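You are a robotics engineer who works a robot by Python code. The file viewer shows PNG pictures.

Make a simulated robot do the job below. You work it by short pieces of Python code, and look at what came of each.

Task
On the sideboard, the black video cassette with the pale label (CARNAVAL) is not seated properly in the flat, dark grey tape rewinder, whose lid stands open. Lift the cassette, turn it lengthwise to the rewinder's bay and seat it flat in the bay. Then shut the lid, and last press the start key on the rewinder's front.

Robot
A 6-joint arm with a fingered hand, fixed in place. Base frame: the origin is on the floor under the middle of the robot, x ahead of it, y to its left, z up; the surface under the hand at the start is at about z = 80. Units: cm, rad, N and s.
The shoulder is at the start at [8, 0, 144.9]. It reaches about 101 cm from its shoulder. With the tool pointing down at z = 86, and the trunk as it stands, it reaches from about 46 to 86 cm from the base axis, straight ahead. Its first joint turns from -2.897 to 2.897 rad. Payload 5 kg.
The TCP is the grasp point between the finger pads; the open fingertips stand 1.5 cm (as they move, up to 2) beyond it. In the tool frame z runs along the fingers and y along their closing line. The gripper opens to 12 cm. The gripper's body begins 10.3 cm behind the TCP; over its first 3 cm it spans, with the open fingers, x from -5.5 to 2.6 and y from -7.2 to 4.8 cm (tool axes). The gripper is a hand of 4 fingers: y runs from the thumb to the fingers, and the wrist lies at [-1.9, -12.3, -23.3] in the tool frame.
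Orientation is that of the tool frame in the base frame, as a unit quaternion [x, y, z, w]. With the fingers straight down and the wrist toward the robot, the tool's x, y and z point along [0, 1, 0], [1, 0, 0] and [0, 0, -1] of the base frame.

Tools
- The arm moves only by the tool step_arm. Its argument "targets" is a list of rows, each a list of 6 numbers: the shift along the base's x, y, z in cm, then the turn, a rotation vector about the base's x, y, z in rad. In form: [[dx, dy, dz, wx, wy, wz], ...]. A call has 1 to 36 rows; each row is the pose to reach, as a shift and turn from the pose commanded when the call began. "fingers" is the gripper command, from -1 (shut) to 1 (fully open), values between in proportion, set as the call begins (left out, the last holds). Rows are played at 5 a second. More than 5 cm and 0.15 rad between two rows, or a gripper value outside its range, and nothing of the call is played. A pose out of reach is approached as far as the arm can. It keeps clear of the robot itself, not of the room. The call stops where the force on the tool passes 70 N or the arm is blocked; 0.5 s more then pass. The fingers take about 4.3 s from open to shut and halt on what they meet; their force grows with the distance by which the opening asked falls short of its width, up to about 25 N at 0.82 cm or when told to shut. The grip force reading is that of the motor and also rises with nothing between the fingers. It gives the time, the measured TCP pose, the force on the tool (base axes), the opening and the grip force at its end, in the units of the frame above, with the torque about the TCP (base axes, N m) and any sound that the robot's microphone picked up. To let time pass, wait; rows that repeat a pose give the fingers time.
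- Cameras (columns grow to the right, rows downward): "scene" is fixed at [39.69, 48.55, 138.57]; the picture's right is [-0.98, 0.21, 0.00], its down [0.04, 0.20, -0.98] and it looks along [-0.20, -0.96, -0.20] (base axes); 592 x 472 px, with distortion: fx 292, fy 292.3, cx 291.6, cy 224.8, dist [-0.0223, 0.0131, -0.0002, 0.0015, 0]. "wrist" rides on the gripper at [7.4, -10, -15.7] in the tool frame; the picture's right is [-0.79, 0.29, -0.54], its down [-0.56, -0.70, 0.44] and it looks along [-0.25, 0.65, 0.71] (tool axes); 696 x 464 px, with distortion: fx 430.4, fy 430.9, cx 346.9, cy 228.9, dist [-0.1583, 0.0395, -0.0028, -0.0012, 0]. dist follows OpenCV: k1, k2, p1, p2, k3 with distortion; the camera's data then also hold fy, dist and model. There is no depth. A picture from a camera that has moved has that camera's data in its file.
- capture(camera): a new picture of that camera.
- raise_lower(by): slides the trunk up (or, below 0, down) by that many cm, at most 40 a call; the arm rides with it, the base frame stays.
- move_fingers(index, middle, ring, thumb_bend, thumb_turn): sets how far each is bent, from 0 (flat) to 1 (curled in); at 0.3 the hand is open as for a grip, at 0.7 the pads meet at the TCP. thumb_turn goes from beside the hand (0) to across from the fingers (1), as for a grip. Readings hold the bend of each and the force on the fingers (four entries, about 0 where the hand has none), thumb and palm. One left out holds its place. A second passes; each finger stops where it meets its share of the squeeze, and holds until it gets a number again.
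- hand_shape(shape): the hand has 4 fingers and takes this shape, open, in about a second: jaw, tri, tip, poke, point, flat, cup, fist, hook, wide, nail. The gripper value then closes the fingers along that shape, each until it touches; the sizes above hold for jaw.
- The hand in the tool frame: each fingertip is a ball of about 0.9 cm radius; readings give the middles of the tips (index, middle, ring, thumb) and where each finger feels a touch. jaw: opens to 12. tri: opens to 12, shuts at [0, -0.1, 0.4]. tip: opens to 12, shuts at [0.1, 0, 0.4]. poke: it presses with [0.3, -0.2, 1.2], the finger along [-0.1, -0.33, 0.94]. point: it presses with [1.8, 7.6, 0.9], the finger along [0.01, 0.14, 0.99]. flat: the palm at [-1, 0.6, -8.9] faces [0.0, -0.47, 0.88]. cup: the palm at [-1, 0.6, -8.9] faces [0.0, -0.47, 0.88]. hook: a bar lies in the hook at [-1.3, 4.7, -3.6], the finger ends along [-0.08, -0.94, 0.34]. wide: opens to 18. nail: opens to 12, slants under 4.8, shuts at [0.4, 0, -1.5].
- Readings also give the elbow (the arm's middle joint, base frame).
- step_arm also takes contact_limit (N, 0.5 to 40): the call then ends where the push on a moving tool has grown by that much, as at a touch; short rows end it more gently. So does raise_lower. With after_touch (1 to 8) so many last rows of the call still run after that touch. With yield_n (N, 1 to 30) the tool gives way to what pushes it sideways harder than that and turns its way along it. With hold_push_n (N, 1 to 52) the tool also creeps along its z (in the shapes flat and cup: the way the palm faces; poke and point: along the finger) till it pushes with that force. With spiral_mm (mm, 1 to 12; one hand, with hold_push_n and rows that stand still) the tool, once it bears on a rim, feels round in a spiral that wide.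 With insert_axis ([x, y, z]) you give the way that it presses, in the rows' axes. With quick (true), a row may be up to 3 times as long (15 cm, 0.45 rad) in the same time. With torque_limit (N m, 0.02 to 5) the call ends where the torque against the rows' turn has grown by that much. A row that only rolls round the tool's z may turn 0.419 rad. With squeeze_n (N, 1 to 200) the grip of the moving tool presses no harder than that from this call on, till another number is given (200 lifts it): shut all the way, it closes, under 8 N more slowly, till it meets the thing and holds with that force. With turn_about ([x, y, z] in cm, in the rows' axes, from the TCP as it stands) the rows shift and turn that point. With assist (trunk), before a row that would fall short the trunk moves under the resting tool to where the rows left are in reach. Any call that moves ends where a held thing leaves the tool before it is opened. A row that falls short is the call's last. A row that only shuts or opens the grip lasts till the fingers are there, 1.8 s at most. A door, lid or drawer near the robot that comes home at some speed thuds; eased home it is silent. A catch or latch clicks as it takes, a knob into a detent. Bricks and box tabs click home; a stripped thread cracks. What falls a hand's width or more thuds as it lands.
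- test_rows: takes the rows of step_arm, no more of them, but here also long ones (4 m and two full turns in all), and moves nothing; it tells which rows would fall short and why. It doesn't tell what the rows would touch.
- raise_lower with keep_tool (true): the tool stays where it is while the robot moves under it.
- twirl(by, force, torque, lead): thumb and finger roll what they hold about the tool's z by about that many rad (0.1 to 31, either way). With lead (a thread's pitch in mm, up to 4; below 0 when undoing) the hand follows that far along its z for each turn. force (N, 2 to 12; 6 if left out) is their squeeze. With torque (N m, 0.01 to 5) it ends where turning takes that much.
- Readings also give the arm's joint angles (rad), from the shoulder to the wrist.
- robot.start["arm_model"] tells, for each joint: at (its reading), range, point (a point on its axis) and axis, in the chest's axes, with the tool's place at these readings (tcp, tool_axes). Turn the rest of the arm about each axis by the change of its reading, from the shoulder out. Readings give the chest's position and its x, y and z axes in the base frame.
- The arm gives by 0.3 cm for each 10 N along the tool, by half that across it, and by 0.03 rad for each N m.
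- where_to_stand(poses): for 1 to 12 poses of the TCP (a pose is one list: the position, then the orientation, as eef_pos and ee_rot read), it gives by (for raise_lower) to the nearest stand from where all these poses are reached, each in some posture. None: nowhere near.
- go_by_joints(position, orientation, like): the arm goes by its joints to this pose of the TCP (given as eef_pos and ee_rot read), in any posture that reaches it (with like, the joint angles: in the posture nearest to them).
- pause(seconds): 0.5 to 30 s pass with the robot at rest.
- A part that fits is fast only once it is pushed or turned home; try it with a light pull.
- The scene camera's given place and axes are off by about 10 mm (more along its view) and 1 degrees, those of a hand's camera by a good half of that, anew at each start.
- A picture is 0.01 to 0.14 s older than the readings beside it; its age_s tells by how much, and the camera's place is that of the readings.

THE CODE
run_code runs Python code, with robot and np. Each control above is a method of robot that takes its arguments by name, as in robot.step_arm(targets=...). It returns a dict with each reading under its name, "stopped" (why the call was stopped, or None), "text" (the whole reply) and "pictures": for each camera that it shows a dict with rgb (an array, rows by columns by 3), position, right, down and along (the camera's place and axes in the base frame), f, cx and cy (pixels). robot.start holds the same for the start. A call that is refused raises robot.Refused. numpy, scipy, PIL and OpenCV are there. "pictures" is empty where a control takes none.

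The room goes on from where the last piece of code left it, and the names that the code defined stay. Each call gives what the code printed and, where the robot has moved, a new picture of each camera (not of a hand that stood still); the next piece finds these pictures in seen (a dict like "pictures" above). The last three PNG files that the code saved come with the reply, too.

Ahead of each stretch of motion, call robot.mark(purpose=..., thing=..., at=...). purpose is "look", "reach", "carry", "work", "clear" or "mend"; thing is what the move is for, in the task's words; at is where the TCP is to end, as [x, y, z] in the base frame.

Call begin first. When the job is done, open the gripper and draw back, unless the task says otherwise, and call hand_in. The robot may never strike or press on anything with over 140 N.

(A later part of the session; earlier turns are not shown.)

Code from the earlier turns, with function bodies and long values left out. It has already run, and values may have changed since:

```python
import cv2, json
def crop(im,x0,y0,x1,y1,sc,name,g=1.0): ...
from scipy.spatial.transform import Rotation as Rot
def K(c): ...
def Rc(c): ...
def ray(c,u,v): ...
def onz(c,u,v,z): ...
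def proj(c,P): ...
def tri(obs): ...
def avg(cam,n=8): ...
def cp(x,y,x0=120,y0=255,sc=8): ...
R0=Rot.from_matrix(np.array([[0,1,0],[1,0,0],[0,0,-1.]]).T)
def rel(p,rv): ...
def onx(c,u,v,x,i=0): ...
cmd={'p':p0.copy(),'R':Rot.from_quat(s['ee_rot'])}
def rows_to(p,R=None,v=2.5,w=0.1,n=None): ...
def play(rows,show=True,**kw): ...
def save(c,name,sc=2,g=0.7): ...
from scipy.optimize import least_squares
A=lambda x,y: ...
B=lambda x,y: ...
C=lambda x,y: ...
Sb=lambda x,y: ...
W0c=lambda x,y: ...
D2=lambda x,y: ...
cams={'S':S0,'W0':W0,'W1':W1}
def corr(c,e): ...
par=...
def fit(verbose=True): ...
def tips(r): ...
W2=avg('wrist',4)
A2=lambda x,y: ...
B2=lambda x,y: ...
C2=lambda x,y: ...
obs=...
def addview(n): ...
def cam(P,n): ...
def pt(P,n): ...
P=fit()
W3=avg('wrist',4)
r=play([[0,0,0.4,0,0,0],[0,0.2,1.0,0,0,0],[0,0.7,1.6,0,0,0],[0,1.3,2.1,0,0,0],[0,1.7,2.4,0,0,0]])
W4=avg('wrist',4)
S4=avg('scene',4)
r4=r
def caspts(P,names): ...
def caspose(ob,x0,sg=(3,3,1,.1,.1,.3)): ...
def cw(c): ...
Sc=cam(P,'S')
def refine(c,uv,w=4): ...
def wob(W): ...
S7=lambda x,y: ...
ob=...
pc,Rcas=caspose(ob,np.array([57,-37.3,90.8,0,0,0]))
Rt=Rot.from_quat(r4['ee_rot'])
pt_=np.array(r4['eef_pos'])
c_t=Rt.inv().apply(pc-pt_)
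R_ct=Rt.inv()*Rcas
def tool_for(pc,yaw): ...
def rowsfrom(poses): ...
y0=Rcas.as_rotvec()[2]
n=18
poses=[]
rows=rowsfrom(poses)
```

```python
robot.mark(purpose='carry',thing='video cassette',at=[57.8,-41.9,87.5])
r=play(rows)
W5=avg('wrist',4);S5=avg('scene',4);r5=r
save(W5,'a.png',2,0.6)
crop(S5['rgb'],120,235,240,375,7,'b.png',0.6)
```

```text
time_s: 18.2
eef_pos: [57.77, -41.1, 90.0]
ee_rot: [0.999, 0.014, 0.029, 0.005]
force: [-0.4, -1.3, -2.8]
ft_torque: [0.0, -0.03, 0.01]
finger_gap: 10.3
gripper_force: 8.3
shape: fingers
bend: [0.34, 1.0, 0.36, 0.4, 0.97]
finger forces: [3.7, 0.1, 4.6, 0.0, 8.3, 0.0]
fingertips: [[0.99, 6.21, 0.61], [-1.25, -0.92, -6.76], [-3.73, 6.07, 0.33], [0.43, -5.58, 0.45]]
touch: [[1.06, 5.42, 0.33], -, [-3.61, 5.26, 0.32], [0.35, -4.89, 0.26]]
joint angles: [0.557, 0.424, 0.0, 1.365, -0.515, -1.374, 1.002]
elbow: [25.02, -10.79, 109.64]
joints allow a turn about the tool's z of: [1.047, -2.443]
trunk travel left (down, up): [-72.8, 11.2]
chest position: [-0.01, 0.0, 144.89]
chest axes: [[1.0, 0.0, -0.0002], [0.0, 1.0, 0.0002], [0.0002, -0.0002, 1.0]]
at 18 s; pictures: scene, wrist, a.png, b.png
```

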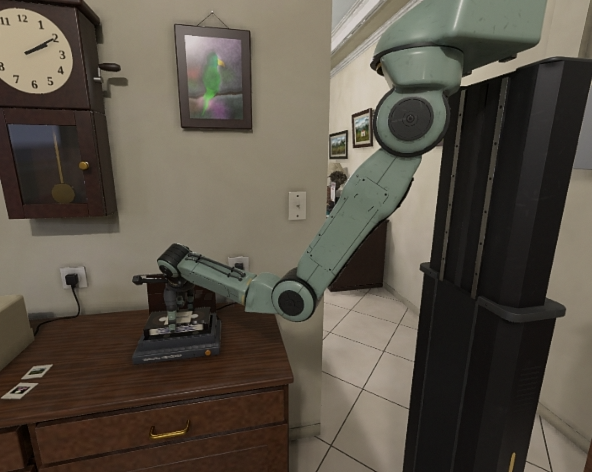

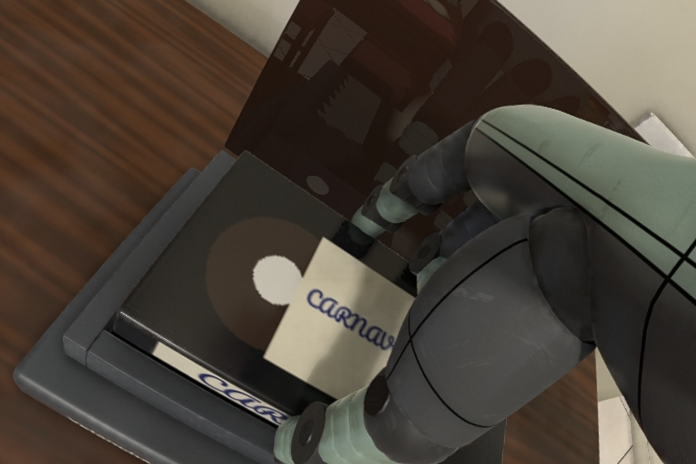

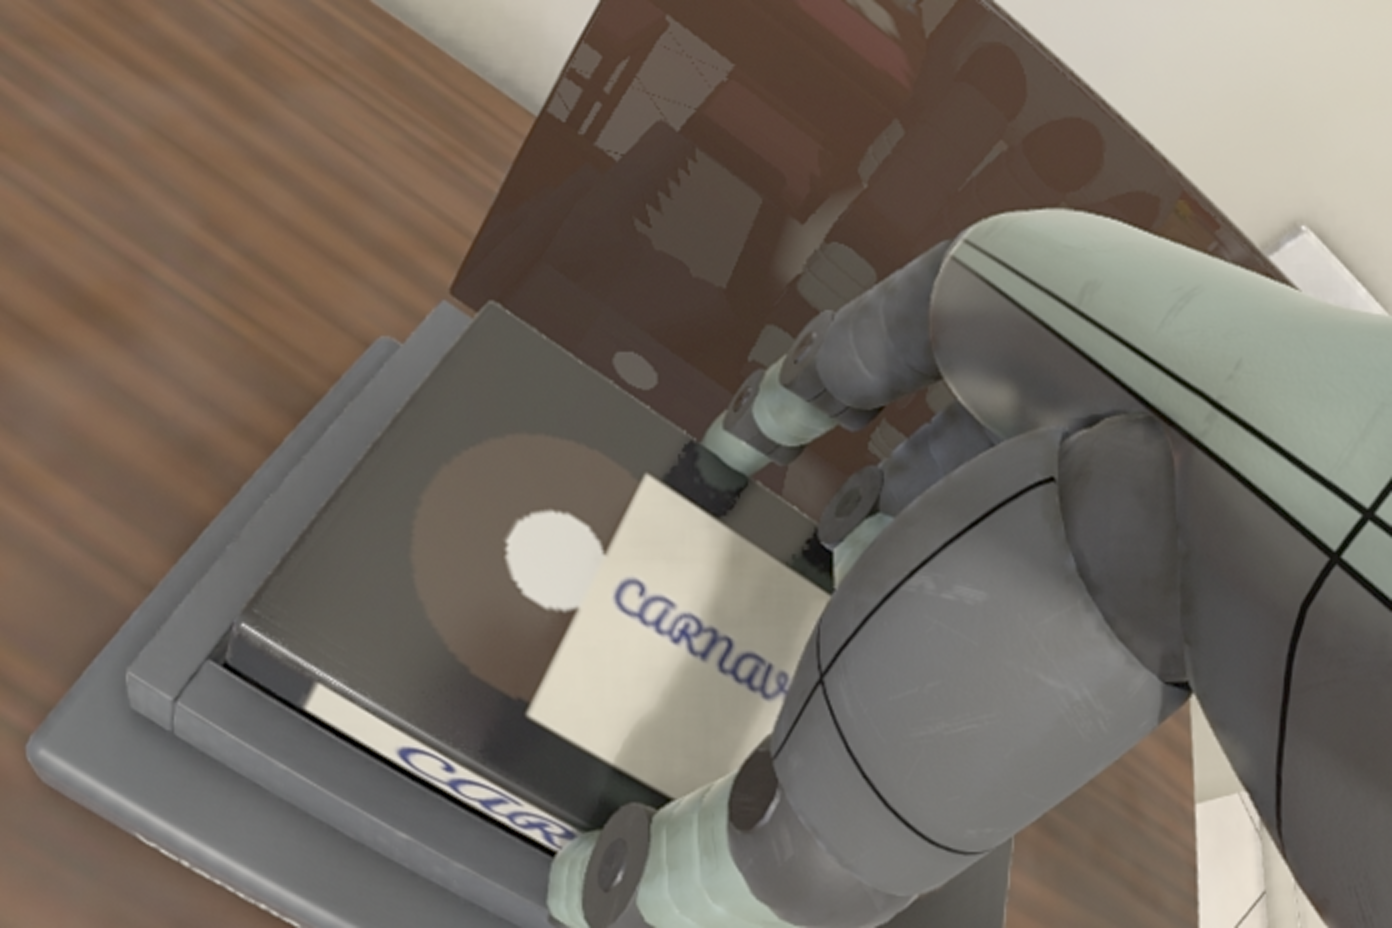

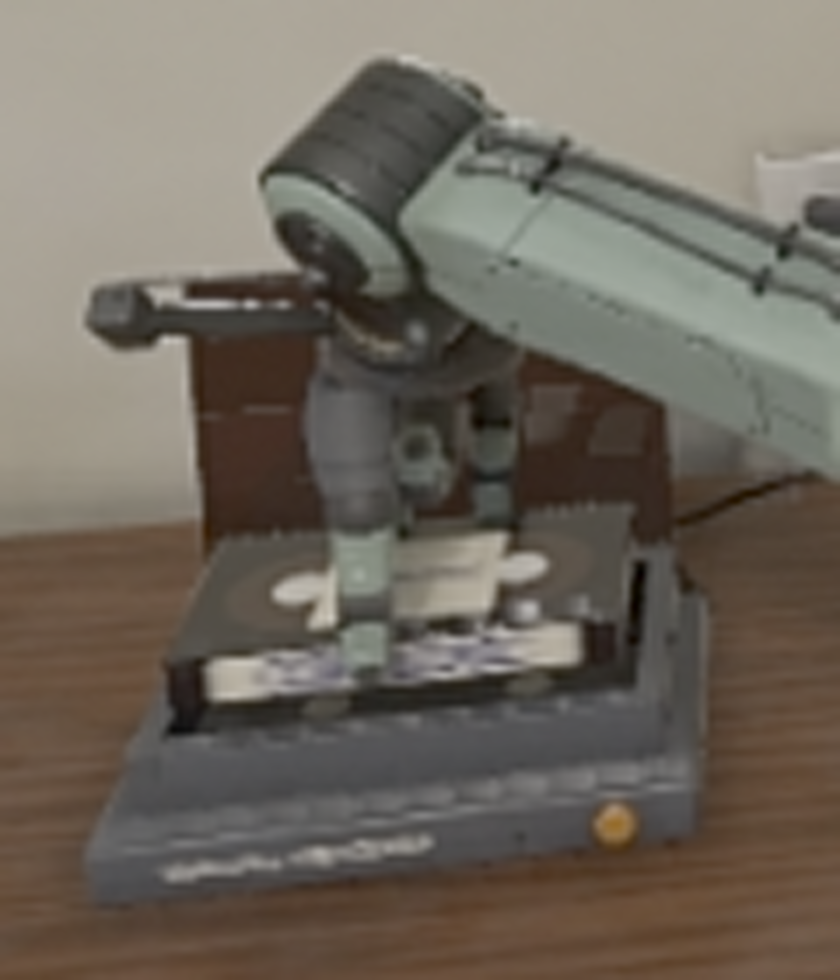

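```python
crop(W5['rgb'],0,280,170,420,6,'a.png',0.5)
crop(W5['rgb'],160,90,330,230,6,'b.png',0.5)
crop(W5['rgb'],150,334,320,464,6,'c.png',0.5)
```

```text
at 18 s; pictures: a.png, b.png, c.png
```

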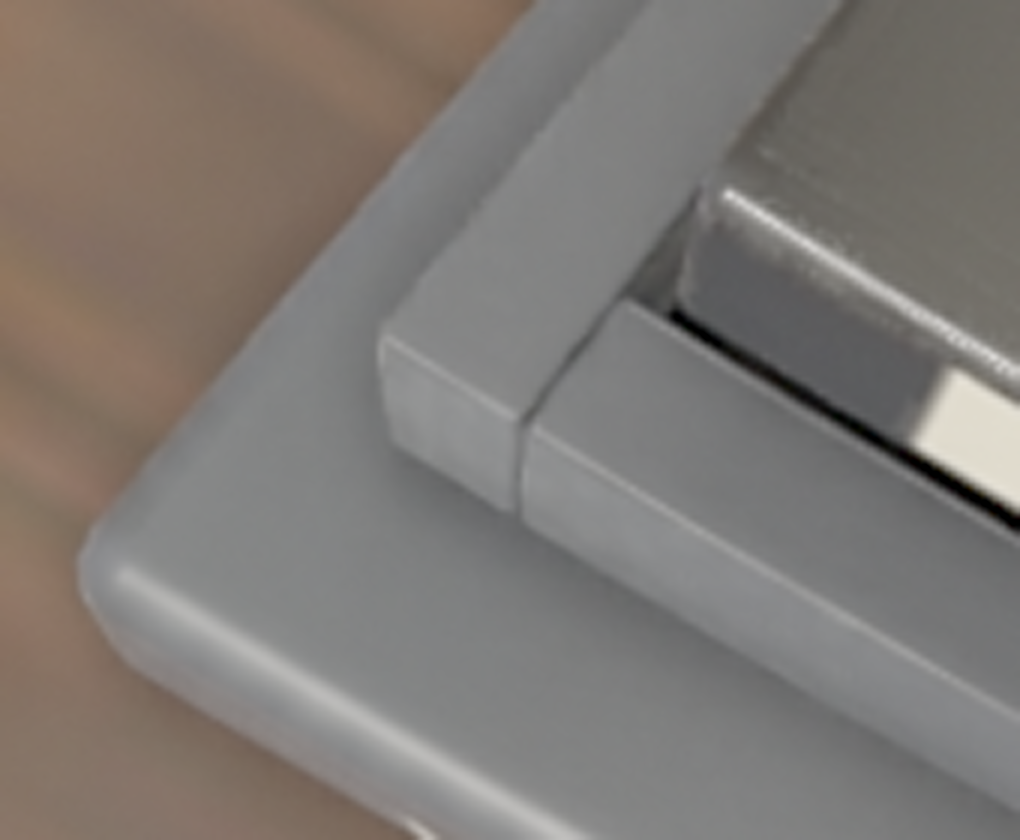

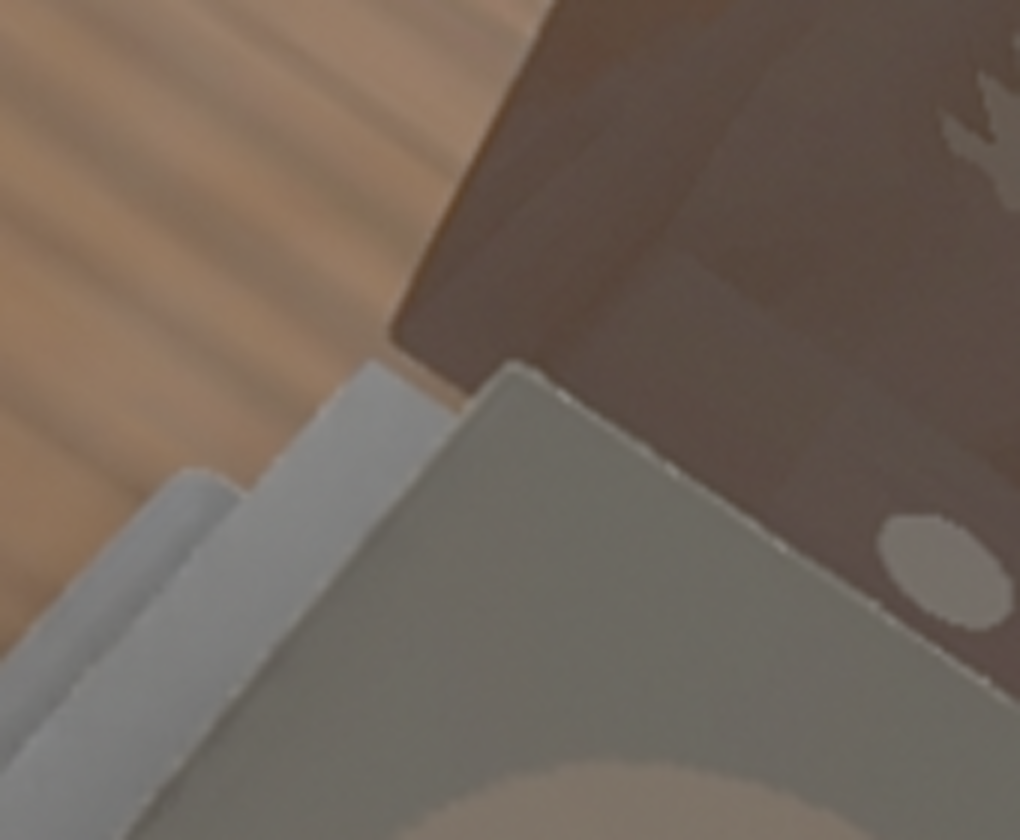

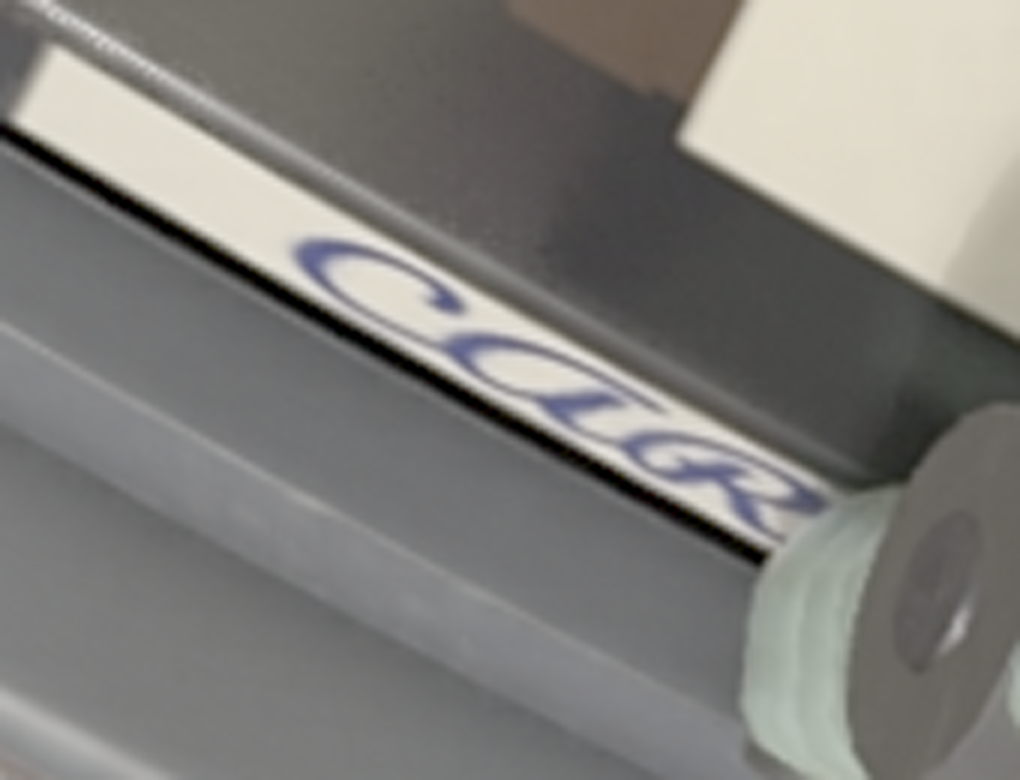

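```python
cams['W5']=W5;addview('W5');cams['W3']=W3;addview('W3')
A5=lambda x,y:cp(x,y,0,280,6); B5=lambda x,y:cp(x,y,160,90,6); C5=lambda x,y:cp(x,y,150,334,6)
for i,k in enumerate('xyz'): par['h'+k]=(c_t[i],1); par['hr'+k]=(0,.03)
par['hy']=(0.3,.1)
RR={'4':r4,'5':r5}
pt1=pt
def held(P,r):
    Rt=Rot.from_quat(r['ee_rot']); return Rt.apply([P['hx'],P['hy'],P['hz']])+r['eef_pos'],Rt*Rot.from_rotvec([P['hrx'],P['hry'],P['hrz']])*R_ct
def pt(P,n):
    if n[0]=='held':
        p,R=held(P,RR[n[1]]); Q=dict(P);Q.update(cx=0,cy=0,cz=0,ca=0); return R.apply(pt1(Q,n[2]))+p
    if n[0]=='edge': return pt1(P,n[1])+P[n[2]]*np.array([-np.cos(P['ba']),-np.sin(P['ba']),0])
    return pt1(P,n)
par['se1']=(8,5);par['se2']=(8,5)
obs+=[('W5',('bin',1,1),A5(625,296),.5),('W5',('bout',1,1),A5(376,333),.7),('W5',('bout',1,-1),B5(373,356),.7),
('W5',('edge',('bin',1,1),'se1'),C5(755,567),.5),('W5',('edge',('bout',1,1),'se2'),C5(600,668),.8),
('W5',('held','5',('cas',1,1)),B5(514,355),.8),('W5',('held','5',('cas',-1,1)),A5(702,190),.8),('W5',('held','5',('cas',-1,1,0)),A5(674,307),.8),
('W5',('held','5',('lab',1,1)),refine(W5,D2(645,473)),.4),('W5',('held','5',('lab',-1,1)),C5(675,143),.4),
('S',('held','5',('cas',1,1)),S7(225,537),.7),('S',('held','5',('cas',-1,1)),S7(165,662),.7),('S',('held','5',('cas',1,-1)),S7(635,505),.7),('S',('held','5',('cas',-1,-1)),S7(616,619),.7),
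('S',('held','5',('lab',1,-1)),S7(508,532),.5),('S',('held','5',('lab',-1,-1)),S7(488,612),.5),('S',('held','5',('lab',-1,1)),S7(306,629),.5),
('S',('held','4',('lab',1,1)),S7(298,661),.6),('S',('held','4',('lab',-1,1)),S7(474,646),.6),('S',('held','4',('lab',-1,-1)),S7(499,556),.6),('S',('held','4',('lab',1,-1)),S7(339,570),.6),
('W3',('bin',1,1),D2(714,390),.8),('W3',('bout',1,1),D2(695,345),.8),
('S',('fix',tuple(tips(r5)[3])),S7(364,656),.8)]
P=fit()
ph,Rh=held(P,r5);print(ph,Rh.as_euler('zyx')*57.3, 'tips below top',ph[2]-tips(r5)[:,2],tips(r5))
Wc=cam(P,'W5');Sc=cam(P,'S'); xe=P['bx']+P['bL']/2+P['bt']
print('lid edge',onx(Wc,*B5(387,338),xe),onx(Wc,*D2(600,0),xe))
for y in(-50,-50.5,-51): print(onx(Wc,*D2(990,0),y,1),onx(Wc,*D2(1290,282),y,1),onx(Sc,*cp(210,158),y,1))
```

```text
cx=56.937(0.045), cy=-39.066(0.054), cz=88.344(0.094), ca=0.001(0.004), cL=18.696(0.086), cW=10.188(0.054), lL=7.670(0.035), lW=6.888(0.033), bx=56.944(0.093), by=-42.313(0.054), ba=-0.001(0.005), bL=19.687(0.175), bW=11.387(0.061), bt=1.196(0.018), bd=2.598(0.154), ct=2.490(0.041), tz=80.112(0.148), w0=-0.056(0.085), e0=0.373(0.389), w1=-0.031(0.080), e1=0.035(0.388), w2=0.303(0.089), e2=0.285(0.356), w3=-0.006(0.003), e3=0.012(0.004), w4=0.004(0.003), e4=0.001(0.004), w5=-0.000(0.003), e5=0.004(0.003), lx=-0.273(0.025), ly=-0.001(0.034), lz=0.048(0.028), hx=-0.869(0.053), hrx=-0.007(0.007), hy=0.282(0.047), hry=0.005(0.007), hz=0.207(0.094), hrz=0.002(0.005)
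cost 30.855089022496287 101
[ 56.92 -41.41  89.75] [-89.99  -0.31  -0.43] tips below top [ 0.23 -6.92  0.23  0.23] [[ 58.97 -47.28  89.52]
 [ 56.1  -40.15  96.67]
 [ 54.24 -47.28  89.52]
 [ 58.07 -35.51  89.52]]
lid edge [ 67.98 -49.44  85.97] [ 67.98 -50.36  96.1 ]
[ 61.11 -50.   101.49] [ 51.7  -50.   101.48] [ 67.76 -50.   101.67]
[ 61.04 -50.5  101.37] [ 51.38 -50.5  101.37] [ 67.91 -50.5  101.49]
[ 60.97 -51.   101.26] [ 51.06 -51.   101.25] [ 68.05 -51.   101.3 ]
at 18 s; pictures: none, as the robot has not moved
```

```python
robot.mark(purpose='carry',thing='video cassette',at=[57.8,-41.9,87.2])
rows=[[0,-0.35,-0.25,0.002,0,0],[0.02,-0.7,-0.6,0.004,0,0],[0.02,-0.82,-1.0,0.005,0,0]]+[[0.02,-0.82,-z,0.005,0,0] for z in(1.4,1.8,2.15,2.4,2.6,2.75,2.88)]
r=play(rows,contact_limit=2.5)
W6=avg('wrist',4);S6=avg('scene',4);r6=r
print(held(P,r)[0],tips(r))
save(W6,'a.png',2,0.6)
crop(S6['rgb'],120,235,240,375,7,'b.png',0.6)
```

```text
time_s: 20.5
eef_pos: [57.73, -41.86, 87.2]
ee_rot: [0.999, 0.012, 0.029, 0.004]
force: [-0.4, 1.2, -0.4]
ft_torque: [0.07, 0.0, -0.03]
finger_gap: 10.3
gripper_force: 9.7
shape: fingers
bend: [0.34, 1.0, 0.36, 0.4, 0.97]
finger forces: [3.5, 0.0, 5.6, 0.0, 9.7, 0.0]
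fingertips: [[0.99, 6.21, 0.61], [-1.25, -0.92, -6.76], [-3.73, 6.07, 0.33], [0.43, -5.58, 0.45]]
touch: [[0.96, 5.33, 0.33], -, [-3.6, 5.31, 0.24], [0.29, -5.03, 0.43]]
joint angles: [0.567, 0.431, 0.0, 1.274, -0.524, -1.297, 1.037]
elbow: [25.22, -10.95, 109.58]
joints allow a turn about the tool's z of: [0.873, -2.269]
trunk travel left (down, up): [-72.8, 11.2]
chest position: [-0.04, 0.03, 144.9]
chest axes: [[1.0, 0.0, 0.0], [0.0, 1.0, 0.0], [0.0, 0.0, 1.0]]
[ 56.88 -42.16  86.95] [[ 58.9  -48.05  86.7 ]
 [ 56.07 -40.92  93.87]
 [ 54.17 -48.02  86.71]
 [ 58.05 -36.27  86.73]]
at 21 s; pictures: scene, wrist, a.png, b.png
```

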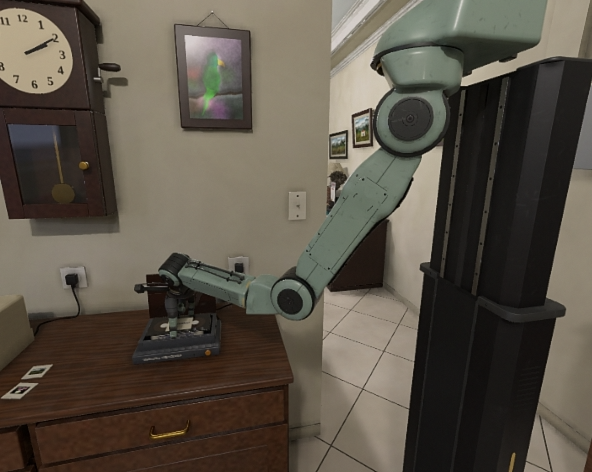

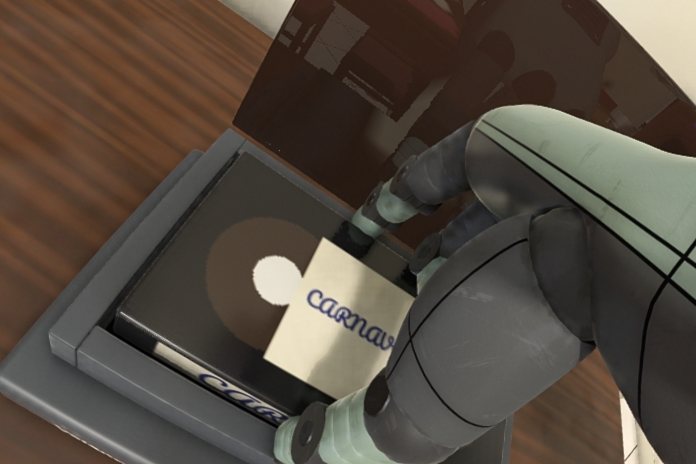

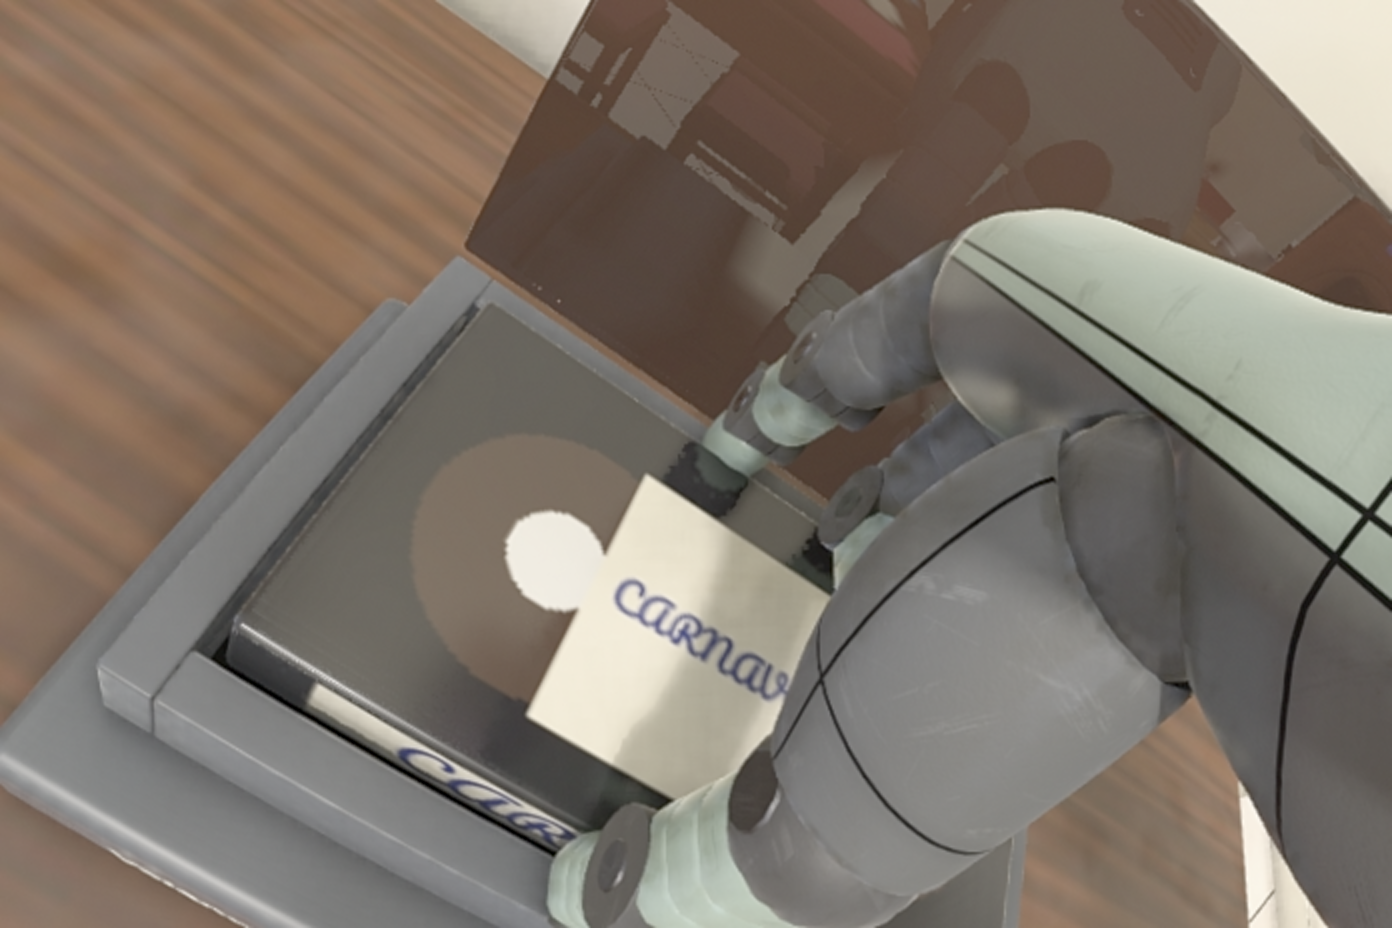

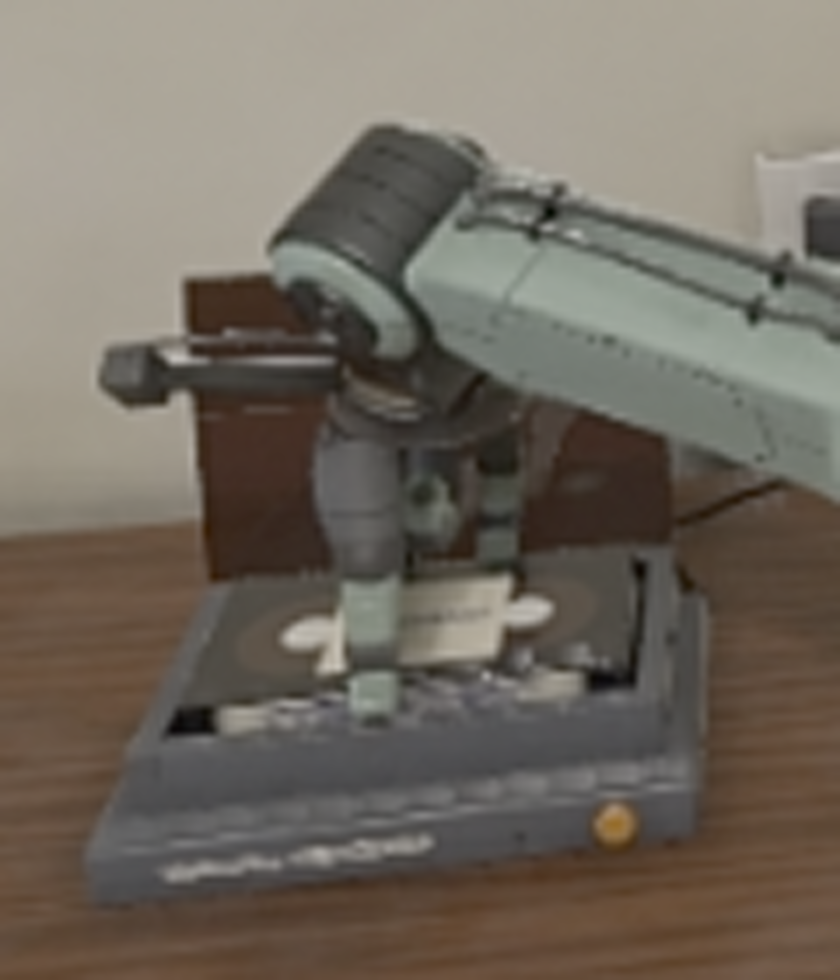

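```python
robot.mark(purpose='clear',thing='video cassette',at=[57.8,-41.9,87.2])
r=robot.move_fingers(thumb_bend=0.3); print(r['text'])
W7=avg('wrist',4);S7_=avg('scene',4);r7=r
save(W7,'a.png',2,0.6)
crop(S7_['rgb'],120,235,240,375,7,'b.png',0.6)
```

```text
time_s: 21.8
eef_pos: [57.73, -41.9, 87.15]
ee_rot: [0.999, 0.012, 0.029, 0.004]
force: [-0.7, 0.4, 1.2]
mean force: [-0.04, 0.38, 0.68]
ft_torque: [-0.03, 0.02, -0.05]
finger_gap: 11.4
gripper_force: 0.3
shape: fingers
bend: [0.34, 1.0, 0.36, 0.33, 0.99]
finger forces: [0.0, 0.0, 0.8, 0.1, 0.0, 0.0]
fingertips: [[0.99, 6.21, 0.61], [-1.25, -0.92, -6.76], [-3.67, 5.91, 0.26], [0.24, -6.71, 0.29]]
touch: [-, -, [-4.17, 6.34, 1.19], -]
joint angles: [0.567, 0.433, 0.0, 1.271, -0.522, -1.297, 1.035]
elbow: [25.57, -10.75, 109.59]
trunk travel left (down, up): [-72.8, 11.2]
chest position: [-0.03, 0.01, 144.89]
chest axes: [[1.0, -0.0001, -0.0001], [0.0001, 1.0, 0.0001], [0.0001, -0.0001, 1.0]]
at 22 s; pictures: scene, wrist, a.png, b.png
```

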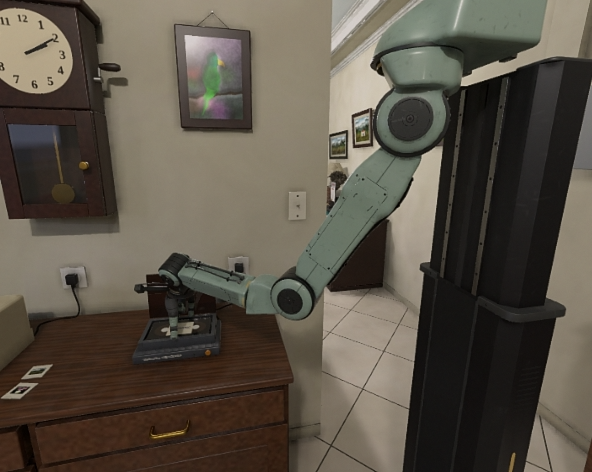

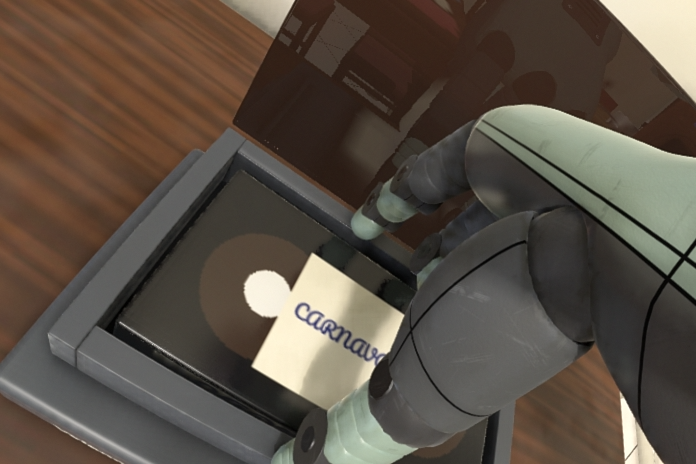

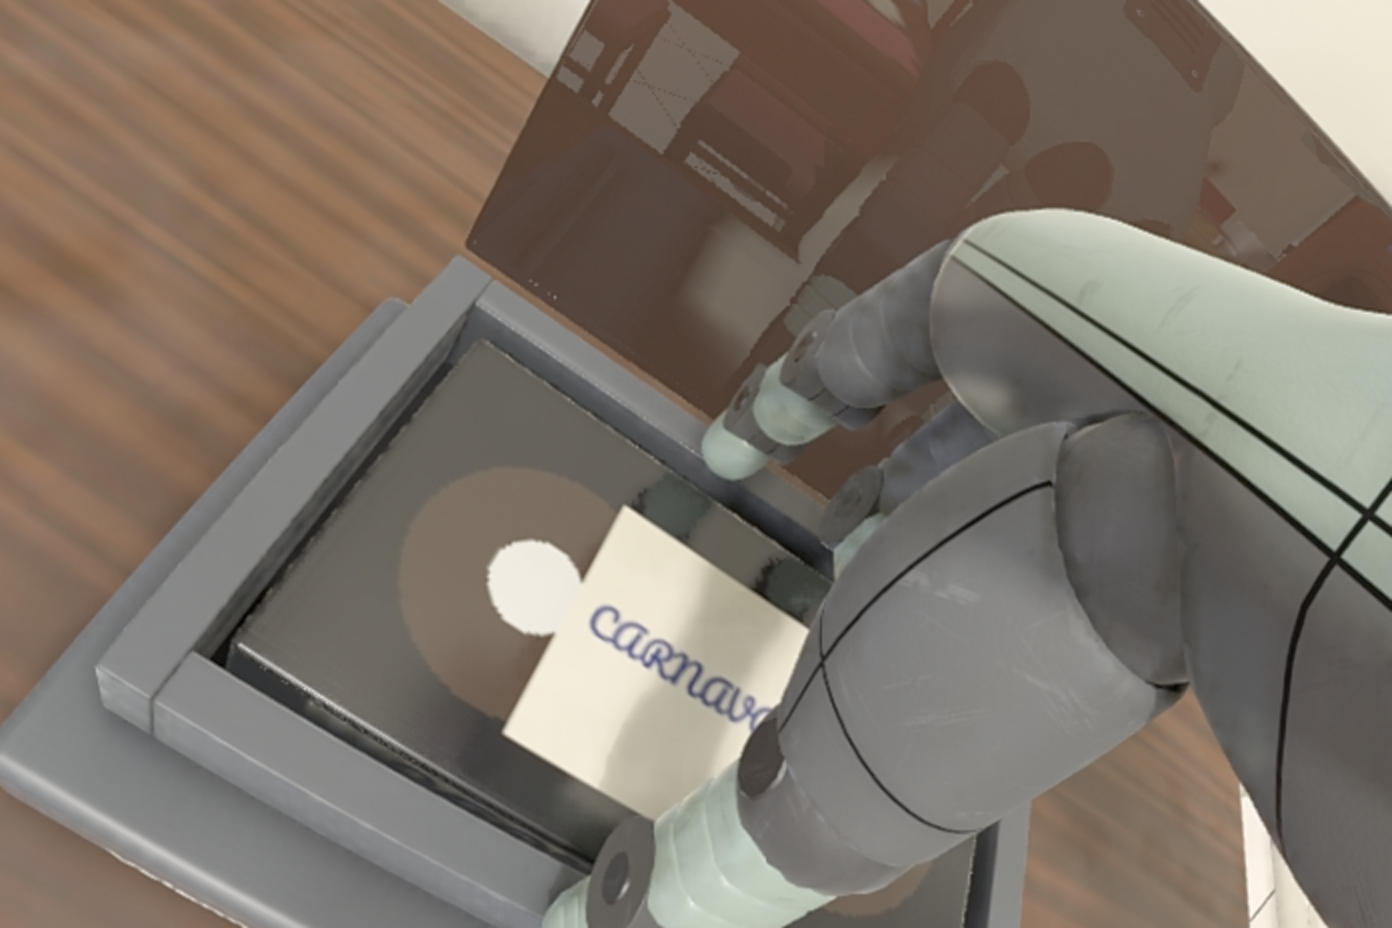

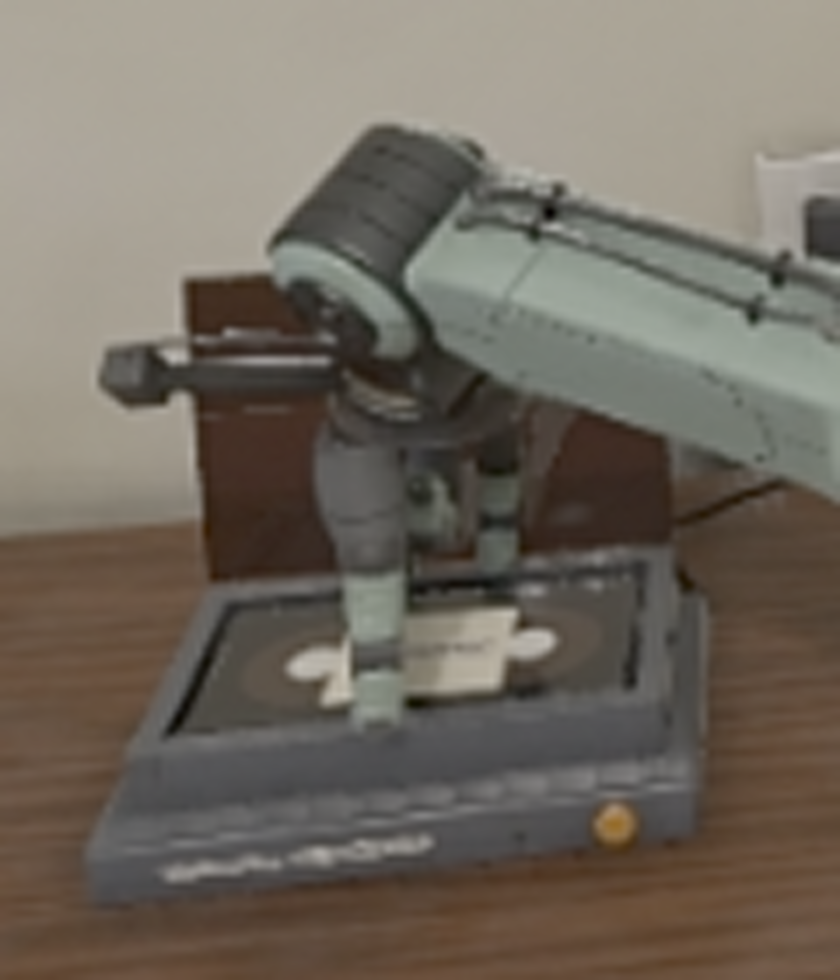

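```python
c=cw(W7)
ob=[(c,('cas',1,1),D2(479,338),.8),(c,('cas',-1,1),D2(230,643),1),(c,('lab',1,1),refine(W7,D2(626,505)),.4),(c,('lab',-1,1),refine(W7,D2(503,734)),.4),
(Sc,('lab',1,-1),S7(520,606),.5),(Sc,('lab',-1,-1),S7(502,689),.5),(Sc,('lab',-1,1),S7(321,706),.5)]
caspose(ob,np.array([56.9,-42.2,85.8,0,0,-1.57]))
def Rtilt(th): return Rot.from_rotvec([-th,0,0])*Rot.from_rotvec([0,0,-np.pi/2])*R0
print(Rtilt(0.5).as_matrix().T)
from scipy.interpolate import PchipInterpolator
def spline(pts,R1,v=2.5,n=None):
    pts=np.array([cmd['p']]+list(pts),float); d=np.r_[0,np.cumsum(np.linalg.norm(np.diff(pts,axis=0),axis=1))]
    f=PchipInterpolator(d/d[-1],pts); rv=(R1*cmd['R'].inv()).as_rotvec()
    n=n or int(max(np.ceil(d[-1]/v*1.25),np.ceil(np.linalg.norm(rv)/0.1*1.25)))
    t=np.arange(1,n+1)/n; t=0.5*t+0.5*(3*t**2-2*t**3)
    return [[float(x) for x in list(f(a)-cmd['p'])+list(rv*a)] for a in t]
up=spline([[57.8,-41.7,92],[57.8,-42.6,100],[57.8,-45.8,104],[57.8,-51.05,104.2]],Rtilt(0))
H=np.array([57.8,-49.4,86.0])
arc=[(H+[0,14.3*np.cos(a),14.3*np.sin(a)],Rtilt(th)) for a,th in[(1.66,0),(1.2,.2),(.8,.4),(.4,.55),(0.05,.65)]]
print(robot.test_rows(targets=up+[[float(x) for x in q] for q in rowsfrom(arc)])['text'])
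```

```text
pose [56.854, -42.042, 85.561, 0.011, 0.008, -1.593] res [ 0.79  0.45  0.25 -0.19 -0.49 -0.64 -0.04  0.48  0.37  0.43 -0.39 -0.57
 -0.03 -0.28]
[[ 1.    0.   -0.  ]
 [ 0.   -0.88  0.48]
 [ 0.   -0.48 -0.88]]
every row is in reach
fingertips at the last pose, as now bent (base frame): [[58.7, -40.4, 90.0], [56.4, -30.2, 91.6], [54.0, -39.9, 90.1], [57.9, -29.9, 82.5]]
at 22 s; pictures: scene, wrist
```

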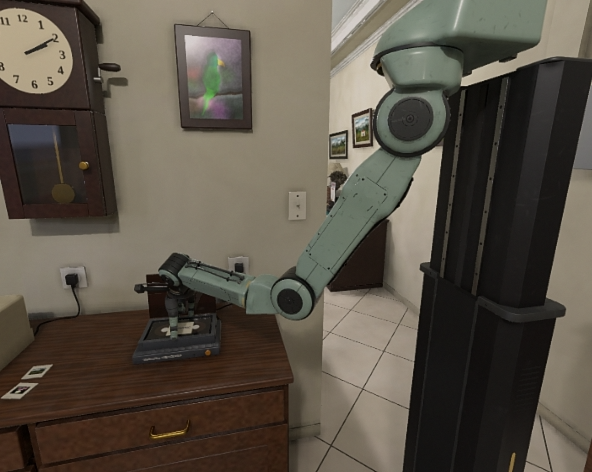

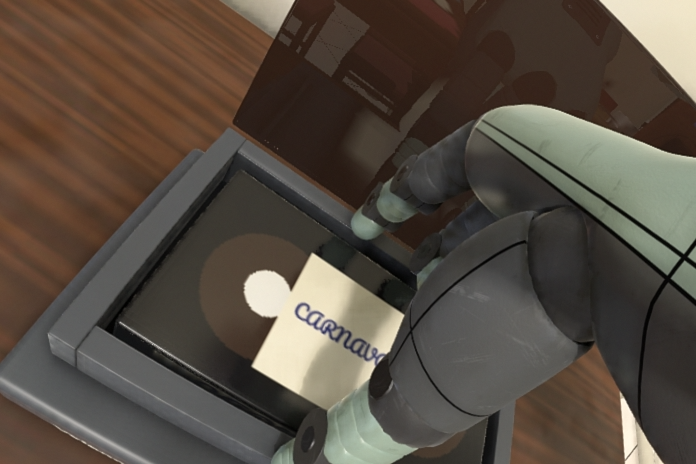

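```python
robot.mark(purpose='clear',thing='video cassette',at=[57.8,-40.6,91.5])
r=play(spline([[57.8,-41.6,88.8],[57.8,-40.6,91.5]],cmd['R'],n=3),show=False)
robot.mark(purpose='reach',thing='rewinder lid',at=[57.8,-51.0,100.5])
r=play(spline([[57.8,-41.6,98.5],[57.8,-45,103.8],[57.8,-51.05,104.2]],Rtilt(0),n=16),fingers=-0.55)
W8=avg('wrist',4);S8=avg('scene',4);r8=r
print(tips(r))
save(W8,'a.png',2,0.6)
crop(S8['rgb'],120,215,240,375,7,'b.png',0.6)
```

```text
time_s: 26.6
eef_pos: [57.76, -51.03, 104.17]
ee_rot: [1.0, -0.002, 0.001, -0.001]
force: [0.1, -0.1, -0.8]
ft_torque: [0.03, -0.01, 0.02]
finger_gap: 2.78
gripper_force: 0.1
shape: jaw
bend: [0.6, 0.61, 0.61, 0.61, 1.0]
finger forces: [0.1, 0.1, 0.0, 0.0, 0.0, 0.1]
fingertips: [[0.8, 2.29, 0.55], [-1.36, 2.26, 0.36], [-3.61, 2.4, 0.0], [0.0, -2.37, 0.26]]
joint angles: [0.681, 0.702, 0.0, 1.316, -0.487, -1.576, 0.782]
elbow: [30.81, -18.46, 116.35]
joints allow a turn about the tool's z of: [0.873, -2.094]
trunk travel left (down, up): [-72.8, 11.2]
chest position: [-0.04, 0.01, 144.89]
chest axes: [[1.0, 0.0, 0.0], [0.0, 1.0, 0.0001], [0.0, -0.0001, 1.0]]
[[ 58.55 -53.32 103.62]
 [ 56.39 -53.28 103.8 ]
 [ 54.14 -53.42 104.16]
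 [ 57.77 -48.66 103.91]]
at 27 s; pictures: scene, wrist, a.png, b.png
```

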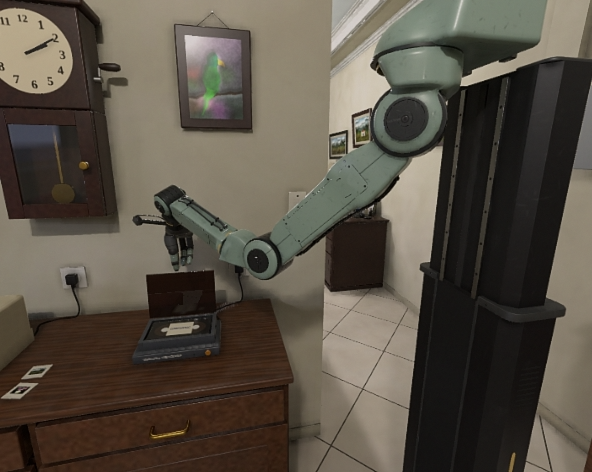

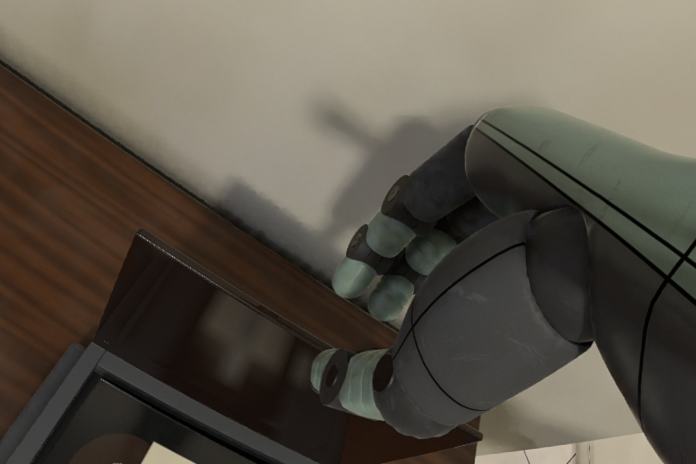

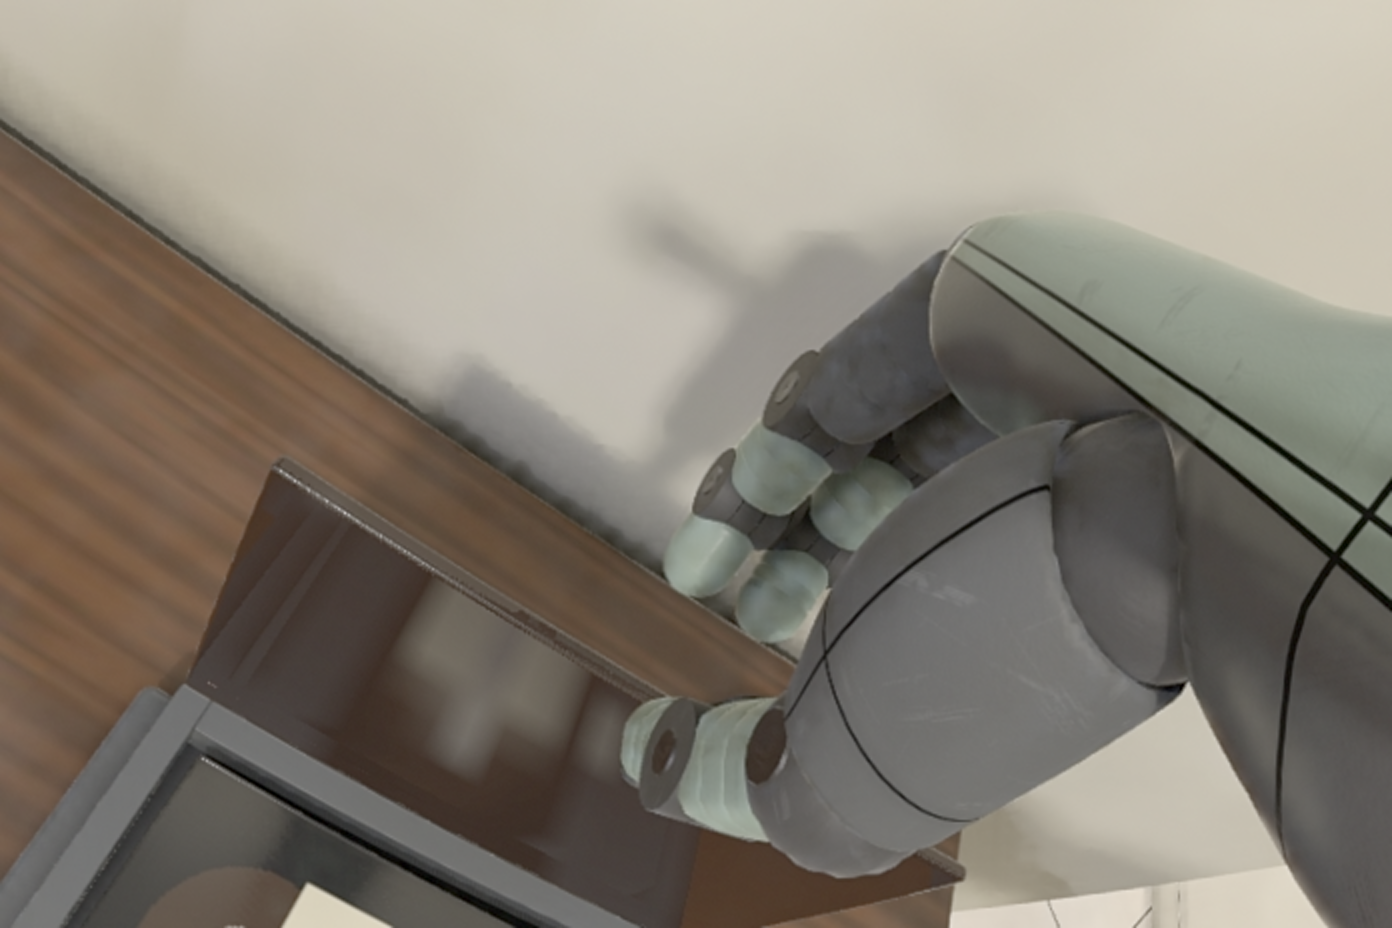

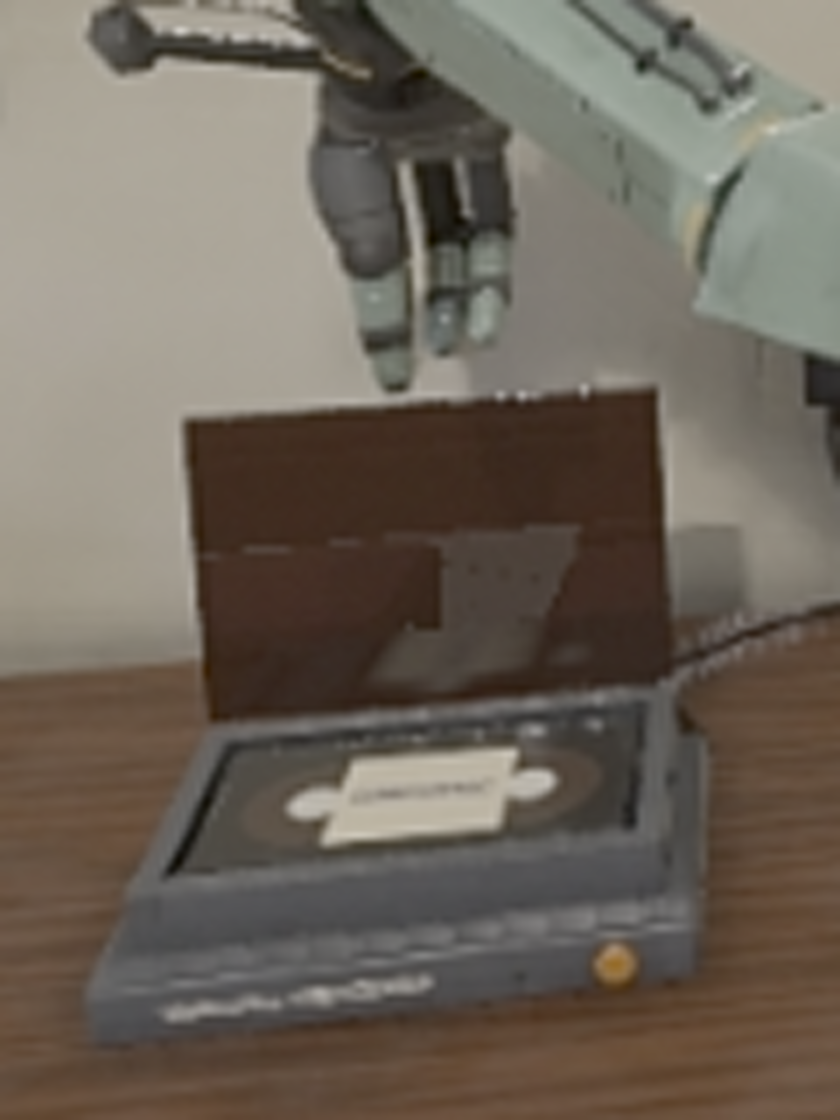

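```python
c=cw(W8)
print('top +x',tri([(c,*D2(277,464)),(Sc,*cp(210,158))]))
print('top -x',tri([(c,*D2(964,876)),(Sc,*cp(751,122))]))
for q in[(273,468),(282,457),(962,882),(966,870)]: print(onz(c,*D2(*q),101.3))
for u in[(600,0)]: print(onx(cw(W7),*D2(465,246),xe),onx(cw(W7),*D2(590,0),xe))
print('key',tri([(Sc,*cp(703,782)),(cw(W2),*B2(85,690))]))
for y in(-32.3,-32.8,-33.3): print(onx(Sc,*cp(703,782),y,1))
for q in[(122,638),(78,715),(176,655),(160,715),(300,420)]: print([onz(cw(W2),*B2(*q),z) for z in(81.7,83)])
print('base corner',onz(cw(W5),*A5(78,575),83),onz(cw(W5),*A5(135,668),80.3),onz(cw(W5),*A5(400,828),80.3))
crop(S8['rgb'],190,335,230,370,24,'a.png',0.6)
```

```text
top +x (array([ 67.9 , -50.59, 101.46]), [array([-0.7, -0.3]), array([ 0.1, -0. ])])
top -x (array([ 46.03, -50.67, 101.35]), [array([ 1.2, -0.2]), array([-0.1,  0.2])])
[ 67.91 -50.54 101.3 ]
[ 67.9  -50.89 101.3 ]
[ 46.12 -50.44 101.3 ]
[ 46.02 -50.85 101.3 ]
[ 67.98 -49.55  85.79] [ 67.98 -50.04  93.71]
key (array([ 48.  , -32.55,  82.  ]), [array([-0.1,  0. ]), array([-0.3,  0.6])])
[ 47.94 -32.3   82.18]
[ 47.99 -32.8   81.83]
[ 48.05 -33.3   81.48]
[array([ 48.67, -32.63,  81.7 ]), array([ 48.58, -32.54,  83.  ])]
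[array([ 47.8 , -32.64,  81.7 ]), array([ 47.75, -32.55,  83.  ])]
[array([ 48.77, -33.22,  81.7 ]), array([ 48.67, -33.1 ,  83.  ])]
[array([ 48.16, -33.39,  81.7 ]), array([ 48.09, -33.26,  83.  ])]
[array([ 51.57, -33.12,  81.7 ]), array([ 51.33, -33.  ,  83.  ])]
base corner [ 69.21 -33.47  83.  ] [ 68.99 -33.37  80.3 ] [ 66.48 -33.35  80.3 ]
at 27 s; pictures: a.png
```

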